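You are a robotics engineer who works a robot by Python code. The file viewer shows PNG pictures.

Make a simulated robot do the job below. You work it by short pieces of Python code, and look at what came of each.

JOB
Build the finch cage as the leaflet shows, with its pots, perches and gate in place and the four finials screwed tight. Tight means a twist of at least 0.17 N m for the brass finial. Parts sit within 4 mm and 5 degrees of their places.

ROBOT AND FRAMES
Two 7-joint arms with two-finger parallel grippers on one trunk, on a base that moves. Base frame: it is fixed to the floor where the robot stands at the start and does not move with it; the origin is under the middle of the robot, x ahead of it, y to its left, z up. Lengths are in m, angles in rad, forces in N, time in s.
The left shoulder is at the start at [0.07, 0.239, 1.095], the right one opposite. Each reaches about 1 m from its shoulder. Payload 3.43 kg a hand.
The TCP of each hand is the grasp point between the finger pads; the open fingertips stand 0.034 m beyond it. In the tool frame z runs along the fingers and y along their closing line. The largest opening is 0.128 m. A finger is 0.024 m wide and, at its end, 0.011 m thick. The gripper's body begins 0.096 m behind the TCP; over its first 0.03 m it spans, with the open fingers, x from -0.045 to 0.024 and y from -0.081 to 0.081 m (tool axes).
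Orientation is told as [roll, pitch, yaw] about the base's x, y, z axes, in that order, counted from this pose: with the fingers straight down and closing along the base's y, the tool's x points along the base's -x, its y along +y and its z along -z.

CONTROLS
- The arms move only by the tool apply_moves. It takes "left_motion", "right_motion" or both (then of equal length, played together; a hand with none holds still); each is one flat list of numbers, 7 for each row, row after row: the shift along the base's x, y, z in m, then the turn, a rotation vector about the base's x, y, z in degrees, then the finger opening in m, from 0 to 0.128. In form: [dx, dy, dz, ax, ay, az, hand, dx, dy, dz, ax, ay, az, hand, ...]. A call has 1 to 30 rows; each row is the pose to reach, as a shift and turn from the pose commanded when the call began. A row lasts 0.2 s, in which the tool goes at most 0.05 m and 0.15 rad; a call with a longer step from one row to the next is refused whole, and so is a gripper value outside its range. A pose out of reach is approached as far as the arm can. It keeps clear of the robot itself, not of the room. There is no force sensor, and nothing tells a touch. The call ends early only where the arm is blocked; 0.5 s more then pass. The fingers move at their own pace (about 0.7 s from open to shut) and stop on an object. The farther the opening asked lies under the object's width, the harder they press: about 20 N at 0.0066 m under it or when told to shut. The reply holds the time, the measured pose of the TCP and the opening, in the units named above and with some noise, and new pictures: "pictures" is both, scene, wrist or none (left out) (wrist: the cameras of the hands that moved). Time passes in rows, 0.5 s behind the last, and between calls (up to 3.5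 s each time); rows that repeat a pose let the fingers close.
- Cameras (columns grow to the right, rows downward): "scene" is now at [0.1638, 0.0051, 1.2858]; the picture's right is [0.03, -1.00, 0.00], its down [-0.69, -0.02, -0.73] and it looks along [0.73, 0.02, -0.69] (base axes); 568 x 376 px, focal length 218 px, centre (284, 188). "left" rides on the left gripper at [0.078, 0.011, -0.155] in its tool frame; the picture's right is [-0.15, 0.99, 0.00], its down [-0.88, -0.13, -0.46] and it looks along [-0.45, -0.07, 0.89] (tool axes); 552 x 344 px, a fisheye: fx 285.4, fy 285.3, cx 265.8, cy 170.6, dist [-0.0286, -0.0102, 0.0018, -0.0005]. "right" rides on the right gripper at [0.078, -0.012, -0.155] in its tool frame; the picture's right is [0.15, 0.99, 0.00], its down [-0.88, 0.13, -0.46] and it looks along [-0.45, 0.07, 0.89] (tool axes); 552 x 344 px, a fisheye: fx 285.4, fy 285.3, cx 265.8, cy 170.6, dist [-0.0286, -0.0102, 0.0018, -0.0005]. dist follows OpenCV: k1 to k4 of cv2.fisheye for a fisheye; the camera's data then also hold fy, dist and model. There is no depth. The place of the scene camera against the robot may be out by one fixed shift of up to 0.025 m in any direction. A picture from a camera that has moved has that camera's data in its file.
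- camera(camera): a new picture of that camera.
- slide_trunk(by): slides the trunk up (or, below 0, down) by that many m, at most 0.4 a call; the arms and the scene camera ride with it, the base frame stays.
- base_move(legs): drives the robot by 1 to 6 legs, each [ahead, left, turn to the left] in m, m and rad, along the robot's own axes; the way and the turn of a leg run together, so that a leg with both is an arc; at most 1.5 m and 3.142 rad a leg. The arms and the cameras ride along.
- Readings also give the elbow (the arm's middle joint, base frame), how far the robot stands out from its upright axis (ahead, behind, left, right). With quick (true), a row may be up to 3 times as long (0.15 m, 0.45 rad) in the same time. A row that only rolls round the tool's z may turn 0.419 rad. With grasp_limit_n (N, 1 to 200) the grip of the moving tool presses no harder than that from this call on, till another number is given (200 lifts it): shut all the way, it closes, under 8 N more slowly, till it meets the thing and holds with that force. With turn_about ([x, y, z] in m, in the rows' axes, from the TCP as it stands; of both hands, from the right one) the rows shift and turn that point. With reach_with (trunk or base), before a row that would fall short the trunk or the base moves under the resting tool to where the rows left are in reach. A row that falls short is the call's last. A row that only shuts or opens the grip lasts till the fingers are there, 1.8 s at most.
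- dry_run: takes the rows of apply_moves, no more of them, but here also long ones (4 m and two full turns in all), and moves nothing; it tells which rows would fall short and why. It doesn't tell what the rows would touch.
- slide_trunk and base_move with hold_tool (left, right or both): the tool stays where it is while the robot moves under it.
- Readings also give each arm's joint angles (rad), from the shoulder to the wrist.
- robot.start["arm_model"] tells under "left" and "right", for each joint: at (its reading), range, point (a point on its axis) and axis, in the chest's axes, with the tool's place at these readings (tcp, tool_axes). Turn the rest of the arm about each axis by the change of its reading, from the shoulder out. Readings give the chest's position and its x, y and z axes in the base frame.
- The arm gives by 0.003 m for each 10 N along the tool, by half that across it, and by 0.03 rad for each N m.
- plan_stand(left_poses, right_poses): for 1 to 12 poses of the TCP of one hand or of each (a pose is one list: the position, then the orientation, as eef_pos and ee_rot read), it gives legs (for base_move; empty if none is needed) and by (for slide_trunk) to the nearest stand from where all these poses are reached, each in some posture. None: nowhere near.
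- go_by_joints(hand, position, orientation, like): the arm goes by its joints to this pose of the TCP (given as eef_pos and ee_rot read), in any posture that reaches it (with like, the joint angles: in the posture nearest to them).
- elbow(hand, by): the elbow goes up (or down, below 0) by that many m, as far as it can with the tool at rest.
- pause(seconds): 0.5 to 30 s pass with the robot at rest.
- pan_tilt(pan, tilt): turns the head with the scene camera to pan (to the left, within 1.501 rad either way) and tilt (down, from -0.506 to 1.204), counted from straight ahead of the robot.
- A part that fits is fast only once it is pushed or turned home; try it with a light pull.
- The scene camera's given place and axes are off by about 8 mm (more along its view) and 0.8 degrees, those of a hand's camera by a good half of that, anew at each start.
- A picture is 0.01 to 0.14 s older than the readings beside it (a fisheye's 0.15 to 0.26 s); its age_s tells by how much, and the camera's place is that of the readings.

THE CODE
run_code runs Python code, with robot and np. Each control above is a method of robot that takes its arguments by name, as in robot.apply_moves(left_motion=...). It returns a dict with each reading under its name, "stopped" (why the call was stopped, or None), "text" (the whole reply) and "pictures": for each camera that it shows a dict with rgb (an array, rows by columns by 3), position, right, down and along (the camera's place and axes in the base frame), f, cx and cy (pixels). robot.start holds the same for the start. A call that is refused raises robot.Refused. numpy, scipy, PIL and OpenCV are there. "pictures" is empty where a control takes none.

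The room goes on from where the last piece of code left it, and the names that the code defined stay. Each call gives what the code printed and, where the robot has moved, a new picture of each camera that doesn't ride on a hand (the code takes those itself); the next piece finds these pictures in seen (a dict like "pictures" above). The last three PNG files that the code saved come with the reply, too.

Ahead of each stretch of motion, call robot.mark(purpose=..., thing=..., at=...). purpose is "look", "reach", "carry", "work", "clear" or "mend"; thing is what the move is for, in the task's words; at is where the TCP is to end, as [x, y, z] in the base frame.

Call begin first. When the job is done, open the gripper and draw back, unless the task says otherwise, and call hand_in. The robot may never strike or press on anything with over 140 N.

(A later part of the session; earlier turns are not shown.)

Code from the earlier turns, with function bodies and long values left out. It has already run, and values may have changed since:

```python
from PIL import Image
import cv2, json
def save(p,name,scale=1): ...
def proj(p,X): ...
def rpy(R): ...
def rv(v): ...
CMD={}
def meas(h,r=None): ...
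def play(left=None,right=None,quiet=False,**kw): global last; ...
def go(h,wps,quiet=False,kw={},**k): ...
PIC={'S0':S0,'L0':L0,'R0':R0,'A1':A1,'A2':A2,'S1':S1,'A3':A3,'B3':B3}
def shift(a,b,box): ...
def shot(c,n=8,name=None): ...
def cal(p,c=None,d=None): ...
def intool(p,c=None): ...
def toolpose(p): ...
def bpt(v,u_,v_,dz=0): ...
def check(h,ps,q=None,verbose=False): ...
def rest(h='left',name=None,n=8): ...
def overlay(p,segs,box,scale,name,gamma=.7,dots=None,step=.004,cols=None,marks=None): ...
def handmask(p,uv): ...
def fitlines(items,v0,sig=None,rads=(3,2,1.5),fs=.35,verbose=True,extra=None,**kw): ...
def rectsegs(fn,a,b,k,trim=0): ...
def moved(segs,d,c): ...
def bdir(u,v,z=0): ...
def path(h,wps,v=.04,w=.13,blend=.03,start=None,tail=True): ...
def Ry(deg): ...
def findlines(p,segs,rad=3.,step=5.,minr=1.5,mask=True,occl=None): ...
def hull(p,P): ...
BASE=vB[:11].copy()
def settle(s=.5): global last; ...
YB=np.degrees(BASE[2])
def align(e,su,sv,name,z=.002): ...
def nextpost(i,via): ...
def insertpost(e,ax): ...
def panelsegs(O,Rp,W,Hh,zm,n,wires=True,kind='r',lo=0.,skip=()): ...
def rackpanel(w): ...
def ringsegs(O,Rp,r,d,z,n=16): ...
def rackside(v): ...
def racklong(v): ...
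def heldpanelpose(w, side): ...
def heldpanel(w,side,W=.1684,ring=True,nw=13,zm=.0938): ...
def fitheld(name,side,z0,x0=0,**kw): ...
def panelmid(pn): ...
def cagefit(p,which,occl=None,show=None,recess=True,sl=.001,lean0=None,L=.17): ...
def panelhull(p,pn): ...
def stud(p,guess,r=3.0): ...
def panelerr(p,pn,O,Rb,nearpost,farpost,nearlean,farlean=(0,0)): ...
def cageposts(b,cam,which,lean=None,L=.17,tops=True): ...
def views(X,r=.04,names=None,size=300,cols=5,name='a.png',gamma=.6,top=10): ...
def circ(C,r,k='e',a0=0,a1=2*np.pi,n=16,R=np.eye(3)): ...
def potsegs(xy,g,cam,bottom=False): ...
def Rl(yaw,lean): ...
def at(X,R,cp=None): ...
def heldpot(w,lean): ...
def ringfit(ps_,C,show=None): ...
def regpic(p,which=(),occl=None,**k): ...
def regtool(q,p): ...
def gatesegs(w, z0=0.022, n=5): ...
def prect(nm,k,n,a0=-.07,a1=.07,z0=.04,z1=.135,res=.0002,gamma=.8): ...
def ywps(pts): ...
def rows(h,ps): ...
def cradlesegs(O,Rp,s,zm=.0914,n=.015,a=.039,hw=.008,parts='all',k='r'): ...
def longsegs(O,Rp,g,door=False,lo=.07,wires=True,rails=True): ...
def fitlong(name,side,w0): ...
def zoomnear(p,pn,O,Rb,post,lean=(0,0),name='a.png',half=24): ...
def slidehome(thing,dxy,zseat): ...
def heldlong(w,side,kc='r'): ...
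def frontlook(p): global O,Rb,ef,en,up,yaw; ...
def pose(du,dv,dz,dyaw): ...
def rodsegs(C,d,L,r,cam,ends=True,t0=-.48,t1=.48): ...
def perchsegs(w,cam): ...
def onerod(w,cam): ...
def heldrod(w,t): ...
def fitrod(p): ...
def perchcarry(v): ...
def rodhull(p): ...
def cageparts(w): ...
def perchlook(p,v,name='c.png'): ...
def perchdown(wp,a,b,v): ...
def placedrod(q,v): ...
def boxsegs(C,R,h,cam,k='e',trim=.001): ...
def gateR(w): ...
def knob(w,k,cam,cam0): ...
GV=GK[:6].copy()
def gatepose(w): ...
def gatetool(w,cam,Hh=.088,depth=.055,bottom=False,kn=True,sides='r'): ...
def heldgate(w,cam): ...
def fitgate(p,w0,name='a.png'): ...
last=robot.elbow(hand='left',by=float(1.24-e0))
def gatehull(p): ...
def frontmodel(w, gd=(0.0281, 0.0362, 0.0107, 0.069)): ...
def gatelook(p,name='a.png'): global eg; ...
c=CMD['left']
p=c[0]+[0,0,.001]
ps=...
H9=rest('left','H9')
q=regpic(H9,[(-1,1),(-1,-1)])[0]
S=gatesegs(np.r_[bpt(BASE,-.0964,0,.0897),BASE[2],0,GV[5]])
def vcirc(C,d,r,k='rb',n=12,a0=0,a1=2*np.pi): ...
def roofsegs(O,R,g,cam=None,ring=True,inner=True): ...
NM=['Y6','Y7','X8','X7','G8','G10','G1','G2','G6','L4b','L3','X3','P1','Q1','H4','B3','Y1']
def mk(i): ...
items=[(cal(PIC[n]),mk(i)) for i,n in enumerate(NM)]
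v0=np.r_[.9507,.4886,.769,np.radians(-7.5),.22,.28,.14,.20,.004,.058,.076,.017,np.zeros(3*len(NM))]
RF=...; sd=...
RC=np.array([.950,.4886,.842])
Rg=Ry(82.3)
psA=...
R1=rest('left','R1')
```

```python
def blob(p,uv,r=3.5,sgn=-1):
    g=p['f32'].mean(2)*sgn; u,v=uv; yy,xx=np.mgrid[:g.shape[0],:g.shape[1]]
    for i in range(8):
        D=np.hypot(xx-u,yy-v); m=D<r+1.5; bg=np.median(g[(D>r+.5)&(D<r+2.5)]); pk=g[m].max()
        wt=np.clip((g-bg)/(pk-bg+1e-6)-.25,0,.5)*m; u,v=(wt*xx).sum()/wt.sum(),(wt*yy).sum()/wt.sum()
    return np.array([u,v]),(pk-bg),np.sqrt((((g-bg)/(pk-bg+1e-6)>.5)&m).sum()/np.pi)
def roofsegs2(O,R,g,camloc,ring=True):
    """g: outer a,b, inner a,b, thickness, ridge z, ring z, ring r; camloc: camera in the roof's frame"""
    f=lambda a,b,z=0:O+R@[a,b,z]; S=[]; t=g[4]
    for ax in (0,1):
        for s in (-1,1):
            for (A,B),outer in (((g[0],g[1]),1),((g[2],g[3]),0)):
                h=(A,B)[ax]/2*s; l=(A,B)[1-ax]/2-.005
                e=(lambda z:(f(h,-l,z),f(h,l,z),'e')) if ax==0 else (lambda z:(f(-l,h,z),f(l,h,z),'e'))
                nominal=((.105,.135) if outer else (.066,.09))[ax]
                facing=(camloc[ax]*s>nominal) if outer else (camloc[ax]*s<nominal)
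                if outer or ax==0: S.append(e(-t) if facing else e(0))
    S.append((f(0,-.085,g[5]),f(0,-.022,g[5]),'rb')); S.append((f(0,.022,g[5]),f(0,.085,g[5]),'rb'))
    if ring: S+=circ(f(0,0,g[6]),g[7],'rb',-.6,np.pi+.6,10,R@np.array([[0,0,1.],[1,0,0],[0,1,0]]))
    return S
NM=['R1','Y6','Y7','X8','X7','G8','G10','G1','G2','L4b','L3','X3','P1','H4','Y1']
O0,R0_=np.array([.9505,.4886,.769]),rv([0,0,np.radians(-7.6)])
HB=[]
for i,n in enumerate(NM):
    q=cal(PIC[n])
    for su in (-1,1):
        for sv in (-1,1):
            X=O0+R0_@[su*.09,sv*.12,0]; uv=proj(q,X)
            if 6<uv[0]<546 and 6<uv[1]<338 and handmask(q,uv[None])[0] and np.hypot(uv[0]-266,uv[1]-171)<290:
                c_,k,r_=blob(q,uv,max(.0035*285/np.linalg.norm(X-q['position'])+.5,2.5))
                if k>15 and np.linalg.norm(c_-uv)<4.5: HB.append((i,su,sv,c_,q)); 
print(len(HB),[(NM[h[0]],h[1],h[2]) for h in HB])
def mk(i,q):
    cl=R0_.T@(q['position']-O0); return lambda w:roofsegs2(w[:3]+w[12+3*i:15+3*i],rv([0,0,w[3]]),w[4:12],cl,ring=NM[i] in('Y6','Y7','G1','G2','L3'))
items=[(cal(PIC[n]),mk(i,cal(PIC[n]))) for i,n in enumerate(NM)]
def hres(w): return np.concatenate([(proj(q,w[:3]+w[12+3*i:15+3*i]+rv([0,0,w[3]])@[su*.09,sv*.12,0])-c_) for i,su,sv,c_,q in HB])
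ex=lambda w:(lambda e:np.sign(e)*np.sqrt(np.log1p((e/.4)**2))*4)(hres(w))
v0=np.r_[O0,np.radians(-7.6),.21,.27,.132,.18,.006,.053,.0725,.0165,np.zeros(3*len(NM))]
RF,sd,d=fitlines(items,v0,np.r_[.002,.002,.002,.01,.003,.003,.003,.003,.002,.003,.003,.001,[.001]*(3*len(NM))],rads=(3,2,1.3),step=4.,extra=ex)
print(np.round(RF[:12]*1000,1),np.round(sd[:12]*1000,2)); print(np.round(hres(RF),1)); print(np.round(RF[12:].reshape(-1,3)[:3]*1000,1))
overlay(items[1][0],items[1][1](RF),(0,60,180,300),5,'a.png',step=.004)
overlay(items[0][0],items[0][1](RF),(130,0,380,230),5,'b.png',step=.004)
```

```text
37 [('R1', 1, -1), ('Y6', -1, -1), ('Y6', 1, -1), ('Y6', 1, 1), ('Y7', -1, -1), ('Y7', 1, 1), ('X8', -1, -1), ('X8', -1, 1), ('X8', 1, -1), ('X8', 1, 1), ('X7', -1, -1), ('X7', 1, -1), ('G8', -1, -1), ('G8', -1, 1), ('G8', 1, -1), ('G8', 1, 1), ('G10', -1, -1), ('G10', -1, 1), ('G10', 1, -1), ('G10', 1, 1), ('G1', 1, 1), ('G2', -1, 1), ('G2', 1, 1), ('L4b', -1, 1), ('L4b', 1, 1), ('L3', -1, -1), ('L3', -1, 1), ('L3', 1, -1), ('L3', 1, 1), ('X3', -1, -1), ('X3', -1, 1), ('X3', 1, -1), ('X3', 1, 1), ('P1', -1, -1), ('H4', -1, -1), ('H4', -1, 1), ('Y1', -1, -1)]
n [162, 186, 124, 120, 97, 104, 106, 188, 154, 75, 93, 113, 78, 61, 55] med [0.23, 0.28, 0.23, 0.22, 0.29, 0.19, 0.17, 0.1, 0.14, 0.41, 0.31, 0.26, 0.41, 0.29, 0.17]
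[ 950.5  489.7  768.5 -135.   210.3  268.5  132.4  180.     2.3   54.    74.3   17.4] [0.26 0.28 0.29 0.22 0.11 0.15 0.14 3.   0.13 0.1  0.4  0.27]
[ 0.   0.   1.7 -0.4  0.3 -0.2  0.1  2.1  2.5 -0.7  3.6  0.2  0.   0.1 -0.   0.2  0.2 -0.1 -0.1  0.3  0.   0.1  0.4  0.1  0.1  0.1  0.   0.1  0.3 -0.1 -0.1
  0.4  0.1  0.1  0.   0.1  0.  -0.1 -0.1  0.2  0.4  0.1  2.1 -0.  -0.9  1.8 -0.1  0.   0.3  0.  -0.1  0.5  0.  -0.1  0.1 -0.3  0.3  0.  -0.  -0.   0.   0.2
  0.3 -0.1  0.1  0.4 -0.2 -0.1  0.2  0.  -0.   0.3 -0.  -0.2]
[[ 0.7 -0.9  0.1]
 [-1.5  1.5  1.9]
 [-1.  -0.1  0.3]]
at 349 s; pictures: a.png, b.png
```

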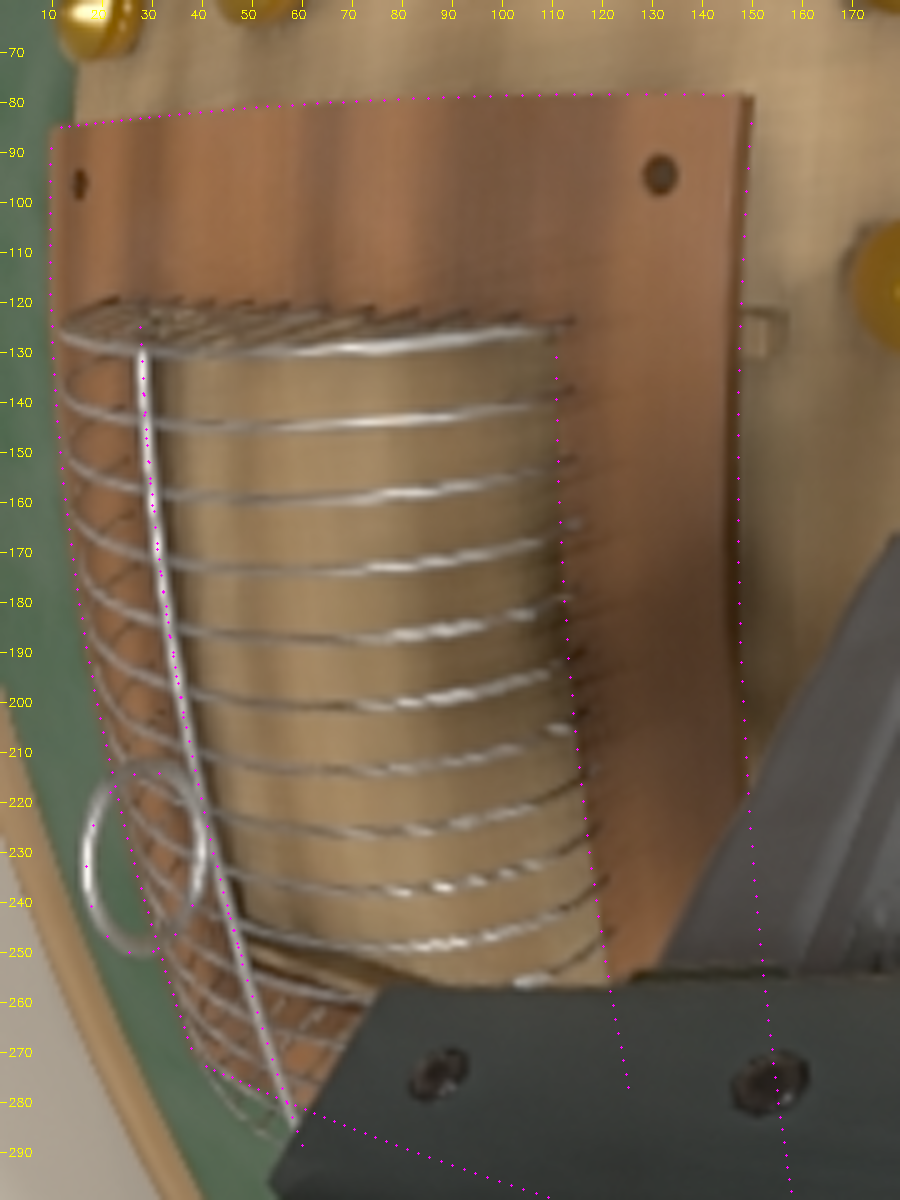

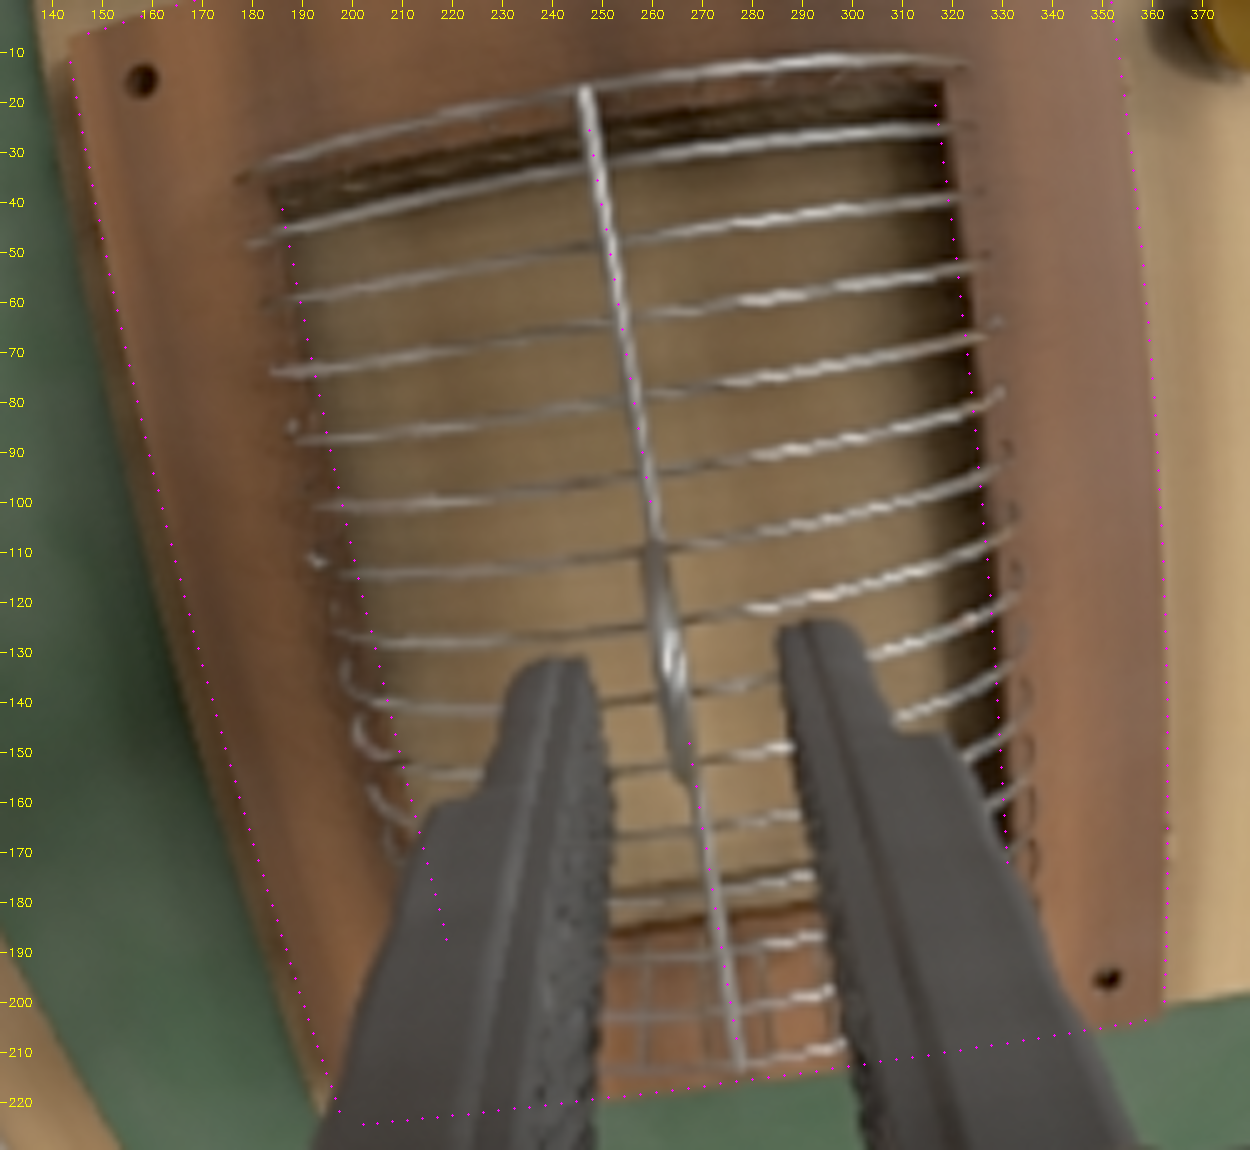

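```python
c=CMD['left']; G=c[0]+[.0026,-.0003,-.0412]; Rg=rv([.003,0,0])@c[1]
ps=path('left',[(G+[0,0,.02],Rg,.02),(G,Rg,.018)],v=.016,blend=.005)+[[G,Rg,0.]]*3
play(left=ps,quiet=True); print('open',last['left_opening'],meas('left')[0]-G)
R2=rest('left','R2')
robot.mark(purpose='carry',thing='roof',at=[1.008,-.007,1.062])
go('left',[(G+[0,0,.04],None)],v=.014,quiet=True); settle()
R3=rest('left','R3'); print('open',last['left_opening'])
RR0=np.array([[0,-1.,0],[-1,0,0],[0,0,-1]])    # roof axes (u,v,z) in the tool frame
def roofpose(w): return np.array(w[:3]),rv(w[3:6])@RR0
def fitroof(p,w0,name=None,sig=(.002,.001,.002,.02,.02,.01),edges=True):
    t=intool(p); g=RF[4:12]; O_,R_=roofpose(w0); cl=R_.T@(t['position']-O_); hs=[]
    for su in (-1,1):
        for sv in (-1,1):
            uv=proj(t,O_+R_@[su*.09,sv*.12,0])
            if 5<uv[1]<338 and handmask(t,uv[None])[0]:
                c_,k,r_=blob(t,uv,3.8); hs.append((su,sv,c_)); 
    def ex(w):
        O_,R_=roofpose(w); return np.concatenate([proj(t,O_+R_@[su*.09,sv*.12,0])-c_ for su,sv,c_ in hs])*4 if hs else np.zeros(0)
    fn=lambda w:roofsegs2(*roofpose(w),g,cl,ring=False)
    w,sd,d=fitlines([(t,fn)],w0,sig,rads=(4,2.5,1.3),step=4.,extra=ex)
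    print('roof in hand',np.round(w*1000,2),'sd',np.round(sd*1000,2),'holes',[(h[0],h[1]) for h in hs],np.round(ex(w)/4,2))
    if name: overlay(t,fn(w),(115,0,395,250),4,name,step=.004,marks=[h[2] for h in hs])
    return w
wf2=fitroof(R2,[0,.0003,.0928,0,0,0]); wf3=fitroof(R3,wf2,'a.png')
```

```text
open 0.0037 [0.0004 0.0014 0.0004]
rest left [0.9528 0.4888 0.8605] err mm [ 0.2  0.5 -0.3] deg [-0.06 -0.03 -0.17]
settled [0.9533 0.4888 0.9006] err mm [ 0.7  0.5 -0.2] deg [-0.07 -0.07 -0.08] t 352.9
rest left [0.9533 0.4878 0.901 ] err mm [ 0.7 -0.5  0.2] deg [-0.04  0.05 -0.13]
open 0.0037
n [176] med [0.15]
roof in hand [-0.7   0.49 93.55  5.49  2.43 -1.05] sd [0.2  0.04 0.1  0.84 1.53 0.6 ] holes [(-1, 1), (1, -1)] [-0.34  0.01  0.14  0.29]
n [216] med [0.25]
roof in hand [-0.01  0.55 93.03  5.49  5.9  -2.32] sd [0.21 0.04 0.11 0.84 1.55 0.59] holes [(-1, 1), (1, -1)] [-0.25 -0.48  1.35  0.36]
at 353 s; pictures: scene, a.png
```

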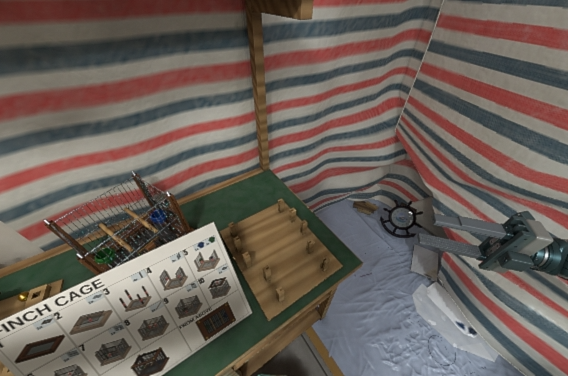

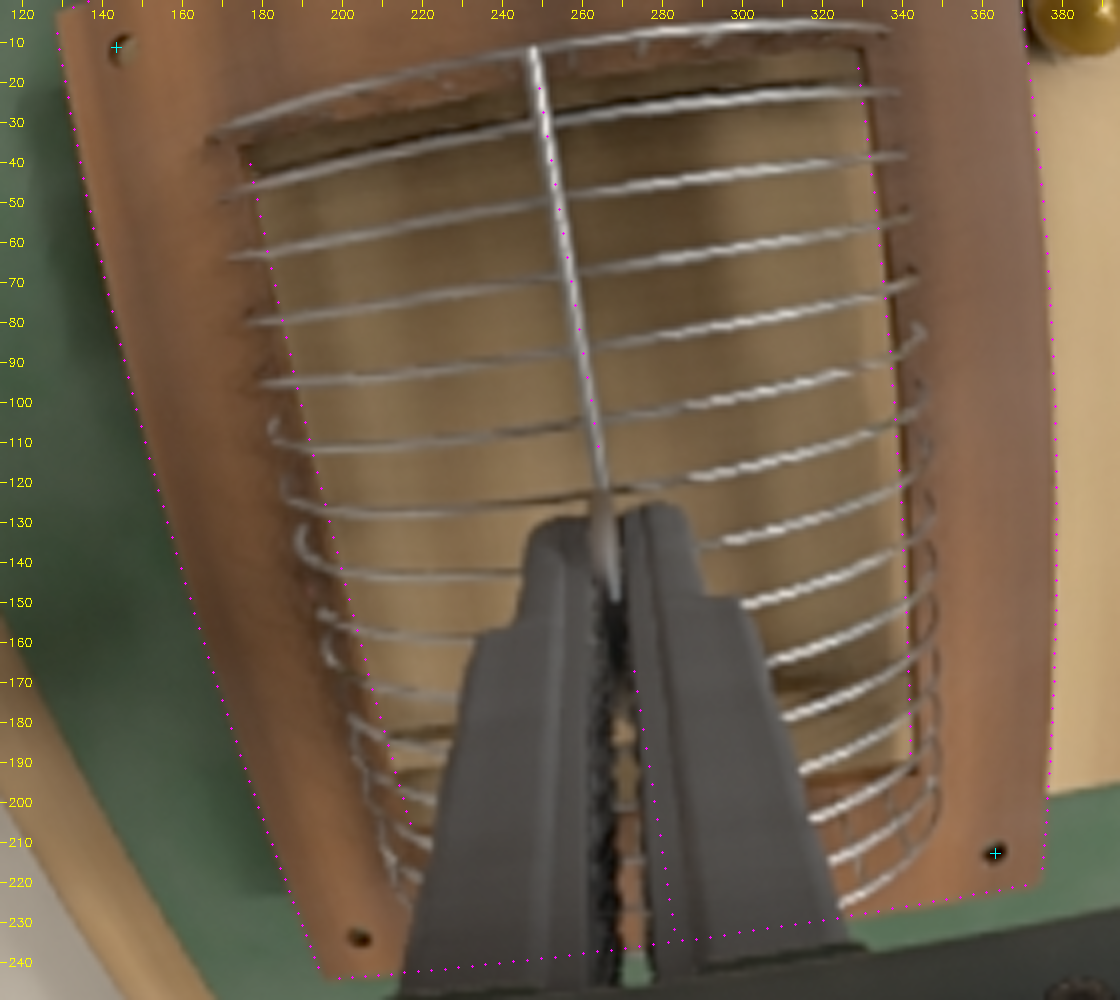

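```python
wf=(wf2+wf3)/2; Of,Rf=roofpose(wf)
Rc=rv([0,0,BASE[2]])@Rf.T; print(np.round(np.degrees(rpy(Rc)),2))
Hc=bpt(BASE,.0005,0,.2055+.006+.012)-Rc@Of; print(Hc)
c=CMD['left']
ps=path('left',[((.955,.465,1.02),Ry(84)),((.97,.34,1.095),Ry(93)),(np.r_[bpt(BASE,0,.05)[:2],1.096],Rc),(Hc,Rc)],v=.034,blend=.03)
check('left',ps)
for p_,R_,_ in ps:
    C_=np.array([p_+R_@(Of+Rf@[a*.105,b*.135,-.006]) for a in (-1,1) for b in (-1,1)]); B_=(C_-bpt(BASE,0,0))@rv([0,0,BASE[2]])
    print(np.round(p_,3),'min x %.3f max x %.3f min v %.3f z %.3f'%(C_[:,0].min(),C_[:,0].max(),B_[:,1].min(),C_[:,2].min()))
```

```text
[  0.31  -0.24 113.62]
[ 1.0096 -0.0071  1.0902]
check left: rows 21 shelf gap elbow 0.115 fore 0.040 leaflet gap 0.165 elbow z 1.235..1.268 miss 0.0000 joint margin [1.51 0.66 0.82 0.72 1.29 0.15 1.31] end q [ 1.45  1.2  -1.18  1.69 -1.57  1.86 -0.05] elbow [0.836 0.266 1.235]
[0.953 0.485 0.919] min x 0.831 max x 1.074 min v 0.303 z 0.819
[0.954 0.478 0.952] min x 0.833 max x 1.074 min v 0.297 z 0.852
[0.954 0.472 0.986] min x 0.834 max x 1.073 min v 0.291 z 0.885
[0.956 0.46  1.015] min x 0.837 max x 1.074 min v 0.280 z 0.915
[0.958 0.437 1.037] min x 0.844 max x 1.072 min v 0.259 z 0.936
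[0.962 0.408 1.054] min x 0.852 max x 1.071 min v 0.232 z 0.954
[0.965 0.379 1.071] min x 0.859 max x 1.070 min v 0.206 z 0.971
[0.969 0.35  1.087] min x 0.858 max x 1.079 min v 0.179 z 0.987
[0.971 0.318 1.095] min x 0.855 max x 1.086 min v 0.151 z 0.994
[0.973 0.284 1.095] min x 0.852 max x 1.093 min v 0.122 z 0.995
[0.975 0.251 1.095] min x 0.849 max x 1.100 min v 0.093 z 0.995
[0.977 0.217 1.095] min x 0.847 max x 1.106 min v 0.064 z 0.995
[0.979 0.183 1.096] min x 0.844 max x 1.113 min v 0.035 z 0.996
[0.981 0.149 1.096] min x 0.842 max x 1.119 min v 0.007 z 0.996
[0.983 0.115 1.096] min x 0.840 max x 1.125 min v -0.021 z 0.996
[0.985 0.081 1.096] min x 0.838 max x 1.130 min v -0.049 z 0.996
[0.989 0.048 1.095] min x 0.838 max x 1.137 min v -0.077 z 0.996
[0.998 0.016 1.093] min x 0.847 max x 1.148 min v -0.109 z 0.994
[ 1.006 -0.     1.091] min x 0.855 max x 1.156 min v -0.128 z 0.992
[ 1.009 -0.007  1.09 ] min x 0.858 max x 1.158 min v -0.134 z 0.991
[ 1.01  -0.007  1.09 ] min x 0.858 max x 1.159 min v -0.135 z 0.991
at 353 s; pictures: none, as the robot has not moved
```

```python
play(left=ps); settle()
R4=rest('left','R4'); save(R4,'b.png',2)
def fitroof(p,w0,name=None,sig=(.002,.001,.002,.02,.02,.01)):
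    t=intool(p); g=RF[4:12]; O_,R_=roofpose(w0); cl=R_.T@(t['position']-O_); hs=[]
    for su,sv in ((-1,1),(1,1)):
        c_,k,r_=blob(t,proj(t,O_+R_@[su*.09,sv*.12,0]),3.0); hs.append((su,sv,c_))
    def ex(w):
        O_,R_=roofpose(w); return np.concatenate([proj(t,O_+R_@[su*.09,sv*.12,0])-c_ for su,sv,c_ in hs])*2
    def fn(w):
        O_,R_=roofpose(w); S=roofsegs2(O_,R_,g,cl,ring=False)
        return S+[(O_+R_@[-.05,v,.054*0+0],O_+R_@[.05,v,0],'e') for v in ()]
    w,sd,d=fitlines([(t,fn)],w0,sig,rads=(4,2.5,1.3),step=4.,extra=ex)
    print('roof in hand',np.round(w*1000,2),'sd',np.round(sd*1000,2),'holes',np.round(ex(w)/2,2))
    if name: overlay(t,fn(w),(115,0,395,250),4,name,step=.004,marks=[h[2] for h in hs])
    return w
wf4=fitroof(R4,wf,'a.png')
print('picture shift',shift(R3,R4,(238,2,262,110)),shift(R3,R4,(345,200,375,222)))
```

```text
left pos [ 1.0116 -0.0076  1.0899] rpy [0.002 0.001 1.984] open 0.0037 | err mm [ 2.  -0.5 -0.3] deg [-0.2 -0.3  0.1]
   q [1.447, 1.211, -1.171, 1.709, -1.576, 1.855, -0.047] elbow [0.8397, 0.2701, 1.2324]
right pos [ 0.4312 -0.6184  1.0489] rpy [-1.569 -0.003  2.267] open 0.0593 | err mm [ 1.2  1.6 -1.1] deg [ 0.1  0.2 -0.1]
   q [0.374, 1.541, -0.922, 1.979, 0.14, 0.929, -0.621] elbow [-0.0384, -0.6966, 1.2148]
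t 357.5 chest [0.2697, -0.0984, 1.2441] base [0.2664, -0.0969, -0.623] stopped None
settled [ 1.0116 -0.0078  1.0899] err mm [ 2.  -0.7 -0.3] deg [-0.16 -0.23  0.  ] t 358.0
rest left [ 1.0105 -0.0075  1.0911] err mm [ 0.9 -0.4  1. ] deg [-0.04 -0.27  0.06]
n [180] med [0.11]
roof in hand [-1.15  0.58 93.45  4.59  5.13 -1.17] sd [0.28 0.04 0.1  0.8  1.52 0.61] holes [-0.27  0.11  0.26  0.4 ]
Traceback (most recent call last):
  File "code195", line 17, in <module>
    print('picture shift',shift(R3,R4,(238,2,262,110)),shift(R3,R4,(345,200,375,222)))
                          ~~~~~^^^^^^^^^^^^^^^^^^^^^^^
  File "code26", line 6, in shift
    W=np.eye(2,3,dtype=np.float32); cv2.findTransformECC(ga,gb,W,cv2.MOTION_TRANSLATION); return W[:,2]
                                    ~~~~~~~~~~~~~~~~~~~~^^^^^^^^^^^^^^^^^^^^^^^^^^^^^^^^
cv2.error: OpenCV(4.12.0) /io/opencv/modules/video/src/ecc.cpp:589: error: (-7:Iterations do not converge) The algorithm stopped before its convergence. The correlation is going to be minimized. Images may be uncorrelated or non-overlapped in function 'findTransformECC'
at 358 s; pictures: scene, b.png, a.png
```

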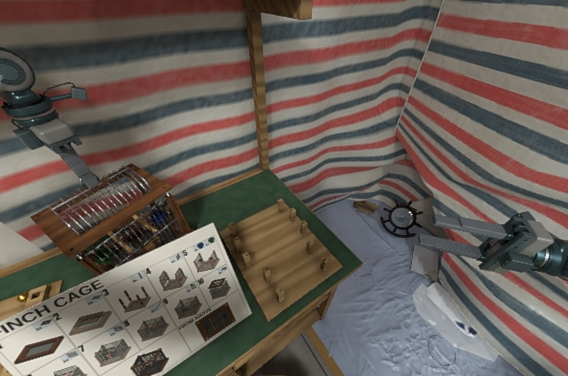

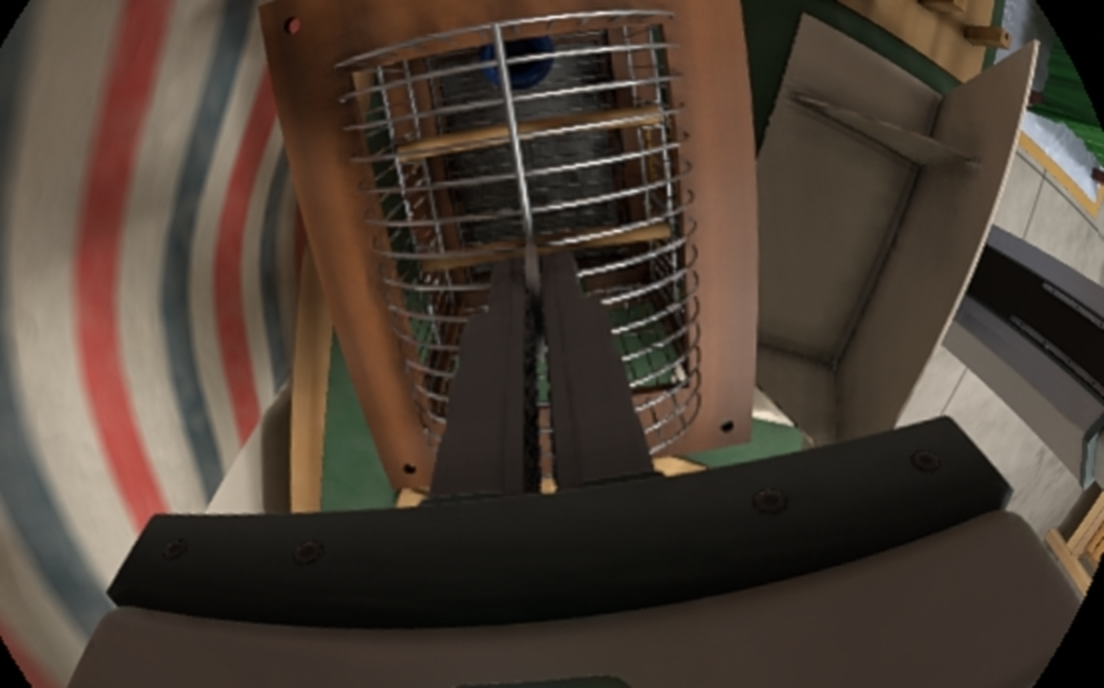

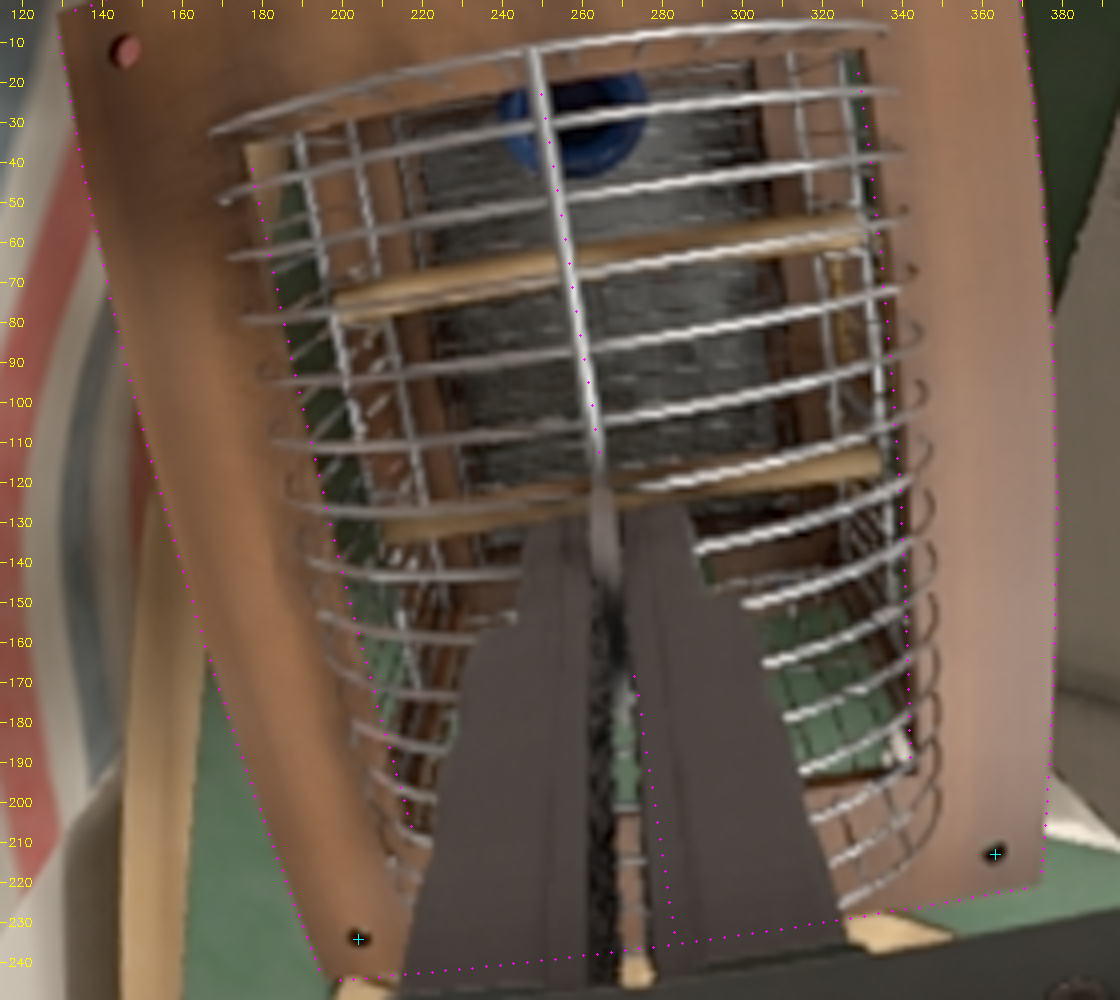

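```python
def fitroof(p,w0,name=None,sig=(.002,.001,.002,.02,.02,.01)):
    t=intool(p); g=RF[4:12]; O_,R_=roofpose(w0); cl=R_.T@(t['position']-O_); hs=[]
    for su,sv in ((-1,1),(1,1)):
        c_,k,r_=blob(t,proj(t,O_+R_@[su*.09,sv*.12,0]),3.0); hs.append((su,sv,c_))
    def ex(w):
        O_,R_=roofpose(w); return np.concatenate([proj(t,O_+R_@[su*.09,sv*.12,0])-c_ for su,sv,c_ in hs])*3
    def fn(w):
        O_,R_=roofpose(w); return roofsegs2(O_,R_,g,cl,ring=False)+circ(O_+R_@[.09,-.12,0],w[6],'e',n=12,R=R_)*2
    w,sd,d=fitlines([(t,fn)],np.r_[w0[:6],.0035],np.r_[sig,.0003],rads=(3,1.8,1.2),step=4.,extra=ex)
    print('roof in hand',np.round(w*1000,2),'sd',np.round(sd*1000,2),'holes',np.round(ex(w)/3,2))
    if name: overlay(t,fn(w),(125,0,175,40),20,name,step=.004,dots=d[0])
    return w
for p in (R2,R3): fitroof(p,wf)
wf4=fitroof(R4,wf,'a.png')
# the cage's rails as seen from above earlier
def rails(w):
    S=[]
    for k,su in enumerate((-1,1)):
        for z in (.0015,.0925): S.append((bpt(BASE,su*.09+w[k*2]+w[k*2+1]*z,-.1,z),bpt(BASE,su*.09+w[k*2]+w[k*2+1]*z,.1,z),'rb'))
    return S
def cagethrough(w,c,inner):
    S=[]; f=lambda u,v,z:bpt(BASE,u,v,z)
    for su,du,l in ((-1,.0001,.005),(1,-.0003,.001)):
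        for z,v0,v1 in ((.0015,-.1,.1),(.0925,-.085,.09)): S.append((f(su*.09+du+l*z,v0,z),f(su*.09+du+l*z,v1,z),'rb'))
    S+=[(f(-.0747,-.1,0),f(-.0747,.03,0),'e'),(f(.11,-.1,0),f(.11,-.02,0),'e'),(f(-.11,-.1,0),f(-.11,-.06,0),'e')]
    S+=[(f(-.075,.1203,.0015),f(-.045,.1203,.0015),'rb')]
    S+=[s for s in circ(f(-.0013,-.0892,.0636),.026,'e',BASE[2]+.3,BASE[2]+np.pi-.3,8)]
    S+=[(f(-.075,-.0387-.006,.1),f(.075,-.0387-.006,.1),'e'),(f(-.082,.0411-.0055,.102),f(-.055,.0411-.0055,.102),'e'),(f(.045,.0411+.0055,.097),f(.075,.0411+.0055,.097),'e')]
    S+=[(f(.004,.1203,.1878),f(.0085,.1203,.1878),'rb')]*4
    return moved(moved(S,np.r_[w[:3],0,0,w[3]],bpt(BASE,0,0)),np.r_[0,0,0,w[4:6],0],c)
def rooflook(p,wf,name='b.png'):
    q=cal(p); c=q['position']; t=intool(p); O_,R_=roofpose(wf)
    win=hull(t,[O_+R_@[a*.064,b*.088,-.003] for a in (-1,1) for b in (-1,1)]+[O_+R_@[a*.064,0,-.003] for a in (-1,1)])
    mask=np.zeros((344,552),np.uint8); cv2.fillConvexPoly(mask,win.astype(np.int32),1)
    fn=lambda w:cagethrough(w,c,None)
    w,sd,d=fitlines([(q,fn)],[0,0,.0008,0,0,0],[.002,.002,.001,.005,.001,.001],rads=(2.5,1.6,1.2),step=3.,mask=False)
    print('cage seen',np.round(w*1000,2),'sd',np.round(sd*1000,2))
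    overlay(q,fn(w),(165,0,355,215),6,name,step=.005,dots=d[0])
    P,R=toolpose(p); E=[]
    for su,sv in ((-1,-1),(1,-1),(-1,1),(1,1)):
        X=bpt(BASE,su*.09,sv*.12,.2055); X=moved(moved([(X,X,'e')],np.r_[w[:3],0,0,w[3]],bpt(BASE,0,0)),np.r_[0,0,0,w[4:6],0],c)[0][0]
        E.append(rv([0,0,-BASE[2]])@(P+R@(O_+R_@[su*.09,sv*.12,0])-X))
    E=np.array(E); print('hole top - stud tip FR,BR,FL,BL mm\n',np.round(E*1000,2)); return E
E=rooflook(R4,wf4)
```

```text
n [193] med [0.13]
roof in hand [-0.53  0.5  93.56  5.48  4.08 -1.18  3.74] sd [0.13 0.04 0.1  0.82 1.44 0.58 0.09] holes [-0.37 -0.24 -0.1   0.29]
n [232] med [0.19]
roof in hand [-0.73  0.57 93.21  5.31  5.07 -2.1   3.82] sd [0.17 0.04 0.1  0.79 1.4  0.56 0.11] holes [-0.31  0.   -0.07  0.32]
n [188] med [0.12]
roof in hand [-0.95  0.59 93.46  4.3   4.42 -1.    3.45] sd [0.16 0.04 0.1  0.77 1.39 0.57 0.13] holes [-0.25  0.04  0.19  0.29]
n [216] med [0.23]
cage seen [-2.02  1.31 -0.55  1.97  0.37 -0.71] sd [0.36 0.38 0.27 1.   0.93 0.83]
hole top - stud tip FR,BR,FL,BL mm
 [[ 2.42 -2.27 19.48]
 [ 2.42 -2.56 19.85]
 [ 2.8  -2.27 18.81]
 [ 2.8  -2.56 19.18]]
at 358 s; pictures: a.png, b.png
```

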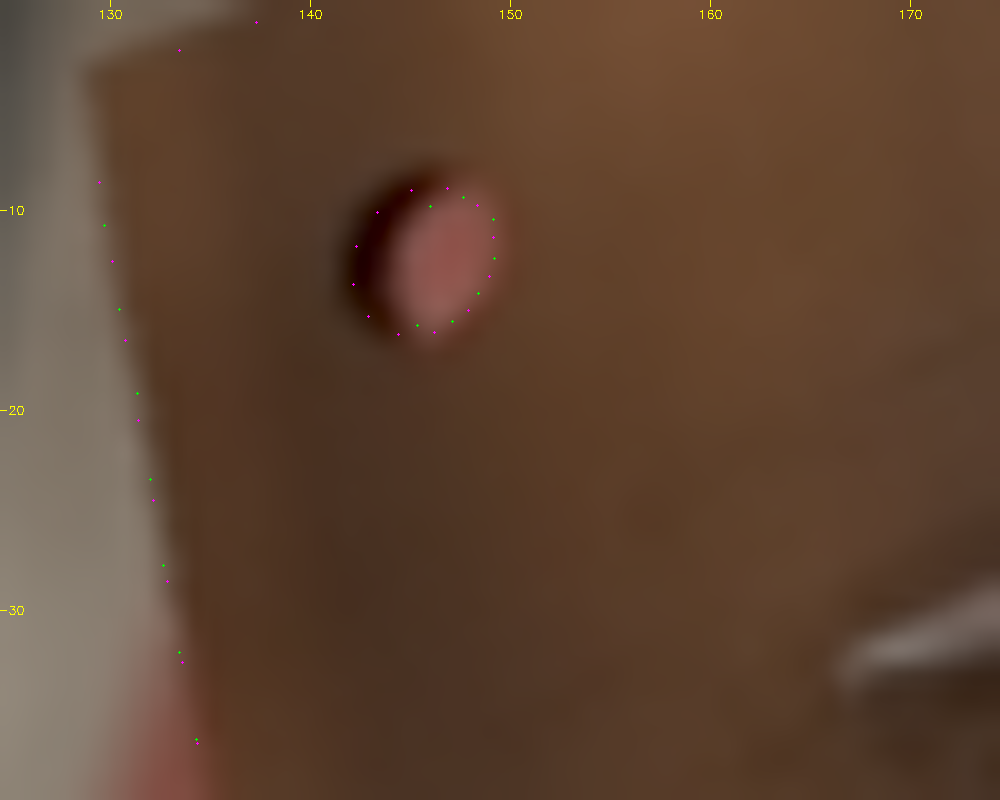

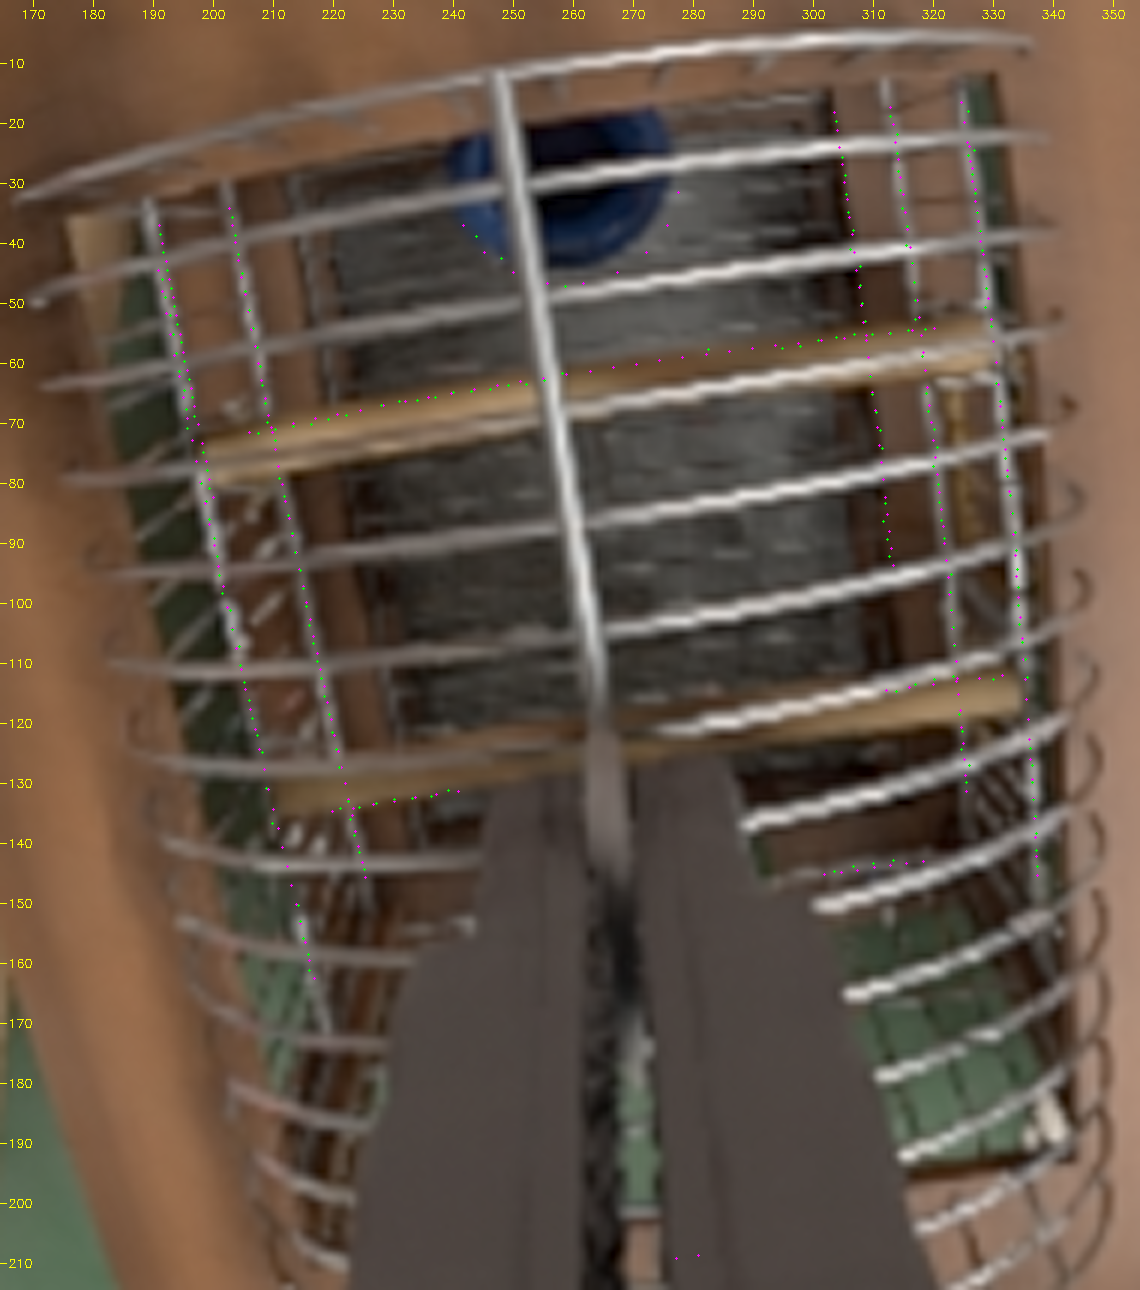

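```python
RF[8]=.006
SA=shot('scene',16,'SA1'); q=cal(SA)
P,R=toolpose(R4); O_,R_=roofpose(wf4); Ow,Rw=P+R@O_,R@R_
def scenemodel(w,cam,Ow,Rw):
    S=[]
    for su,sv in ((-1,-1),(-1,1),(1,-1)):
        l=np.array({(-1,-1):(.0013,.0002),(-1,1):(.0007,.0004),(1,-1):(.0002,.0004)}[su,sv])
        for a,b in (((-.009,.009),(.009,-.009)) if sv<0 else ((-.009,.009),(-.009,-.009))):
            S.append((bpt(BASE,su*.09+a+l[0]*.3,sv*.12+b+l[1]*.3,.06),bpt(BASE,su*.09+a+l[0],sv*.12+b+l[1],.188),'e'))
    S.append((bpt(BASE,-.089,-.1,.1878),bpt(BASE,-.089,.1,.1878),'rb'))
    f=lambda a,b,z=0:Ow+bdir(*w[6:9])+rv([0,0,w[9]])@Rw@[a,b,z]; A,B=RF[4]/2,RF[5]/2
    S+=[(f(-A+.005,B),f(A-.005,B),'e'),(f(-A+.005,-B),f(A-.005,-B),'e'),(f(A,-B+.005),f(A,-.07),'e'),(f(-A,-B+.005,-.006),f(-A,B-.005,-.006),'e')]
    return moved(S,w[:6],bpt(BASE,0,0,.19))
fn=lambda w:scenemodel(w,q['position'],Ow,Rw)
overlay(q,fn(np.zeros(10)),(20,150,200,290),7,'a.png',step=.008)
```

```text
at 358 s; pictures: a.png
```

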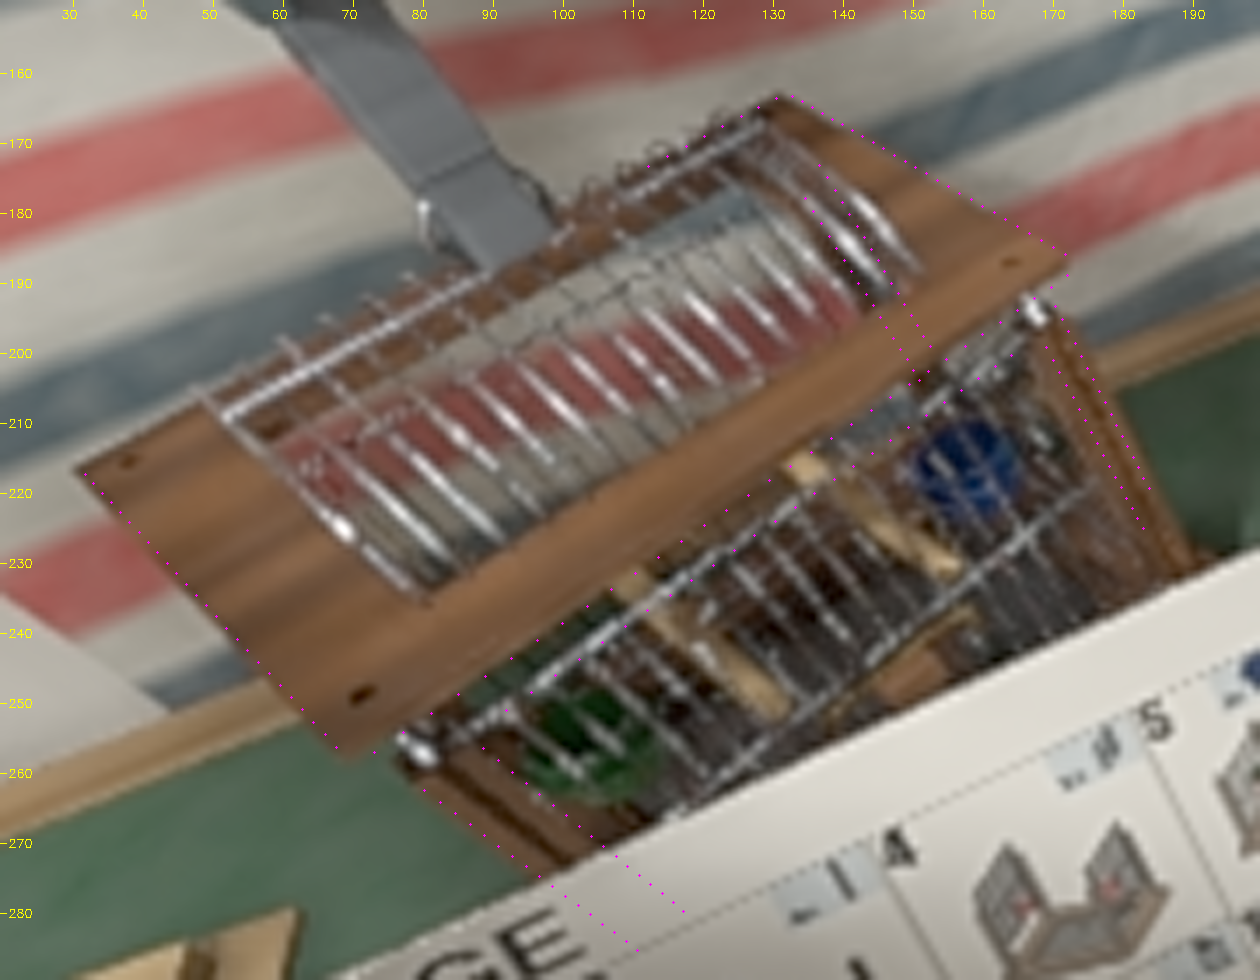

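```python
def edgeoff(q,a,b,kind='e',rad=2.5,step=3.):
    """sideways offset (m, along the horizontal normal of the view) of a seen edge from the model line"""
    o=findlines(q,[(a,b,kind)],rad,step=step,mask=False); out=[]
    for i,t,uv,nr,r in o:
        X=a+(b-a)*t; s=bdir(0,1); J=(proj(q,X+s*.001)-proj(q,X))@nr
        out.append(((uv-proj(q,X))@nr)/J)
    return np.round(np.median(out),2),np.round(np.std(out),2),len(out)
def sceneoffs(q,Ow,Rw):
    L={(-1,-1):(.0013,.0002),(-1,1):(.0007,.0004)}
    def pe(su,sv,a,b,z0,z1):
        l=L[su,sv]; return bpt(BASE,su*.09+a+l[0]*z0/.19,sv*.12+b+l[1]*z0/.19,z0),bpt(BASE,su*.09+a+l[0]*z1/.19,sv*.12+b+l[1]*z1/.19,z1)
    print('FL left edge dv',edgeoff(q,*pe(-1,1,0,.009,.13,.186)))
    print('FR right edge dv',edgeoff(q,*pe(-1,-1,-.009,-.009,.03,.17)),edgeoff(q,*pe(-1,-1,.009,-.009,.03,.17)))
    f=lambda a,b,z=0:Ow+Rw@[a,b,z]; A,B=RF[4]/2,RF[5]/2
    print('roof left edge dv',edgeoff(q,f(-A+.005,B),f(A-.005,B)),'right',edgeoff(q,f(-A+.005,-B),f(A-.005,-B)))
    for su,sv in ((-1,1),(-1,-1),(1,1)):
        X=f(su*.09,sv*.12); c_,k,r_=blob(q,proj(q,X),1.8); J=np.stack([proj(q,X+bdir(0,.001))-proj(q,X),proj(q,X+[0,0,.001])-proj(q,X)],1)
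        print('hole',su,sv,np.round(c_,2),'dv,dz mm',np.round(np.linalg.solve(J,c_-proj(q,X)),2))
    for su,sv in ((-1,1),(-1,-1)):
        X=bpt(BASE,su*.09+L[su,sv][0],sv*.12+L[su,sv][1],.198); c_,k,r_=blob(q,proj(q,X),2.5,1); J=np.stack([proj(q,X+bdir(0,.001))-proj(q,X),proj(q,X+[0,0,.001])-proj(q,X)],1)
        print('stud',su,sv,np.round(c_,2),'dv,dz mm',np.round(np.linalg.solve(J,c_-proj(q,X)),2))
sceneoffs(q,Ow,Rw)
print('roof by kinematics',np.round(rv([0,0,-BASE[2]])@(Ow-bpt(BASE,0,0,.2055))*1000,2))
Image.fromarray(np.hstack([overlay(q,[],(62,238,92,272),20,None,gamma=.7),overlay(q,[],(155,178,185,212),20,None,gamma=.7)])).save('a.png')
```

```text
FL left edge dv (np.float64(-4.29), np.float64(2.86), 3)
FR right edge dv (np.float64(2.72), np.float64(0.33), 9) (np.float64(-3.9), np.float64(3.32), 10)
roof left edge dv (np.float64(1.89), np.float64(0.23), 17) right (np.float64(0.46), np.float64(0.88), 14)
hole -1 1 [ 71.19 248.89] dv,dz mm [1.37 2.94]
hole -1 -1 [165.02 188.03] dv,dz mm [ 1.62 -1.5 ]
hole 1 1 [ 37.5  215.21] dv,dz mm [3.27 3.55]
stud -1 1 [ 79.43 256.79] dv,dz mm [ 2.5  -2.76]
stud -1 -1 [167.36 193.8 ] dv,dz mm [2.77 2.54]
roof by kinematics [ 1.51 -0.39 18.79]
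at 358 s; pictures: a.png
```

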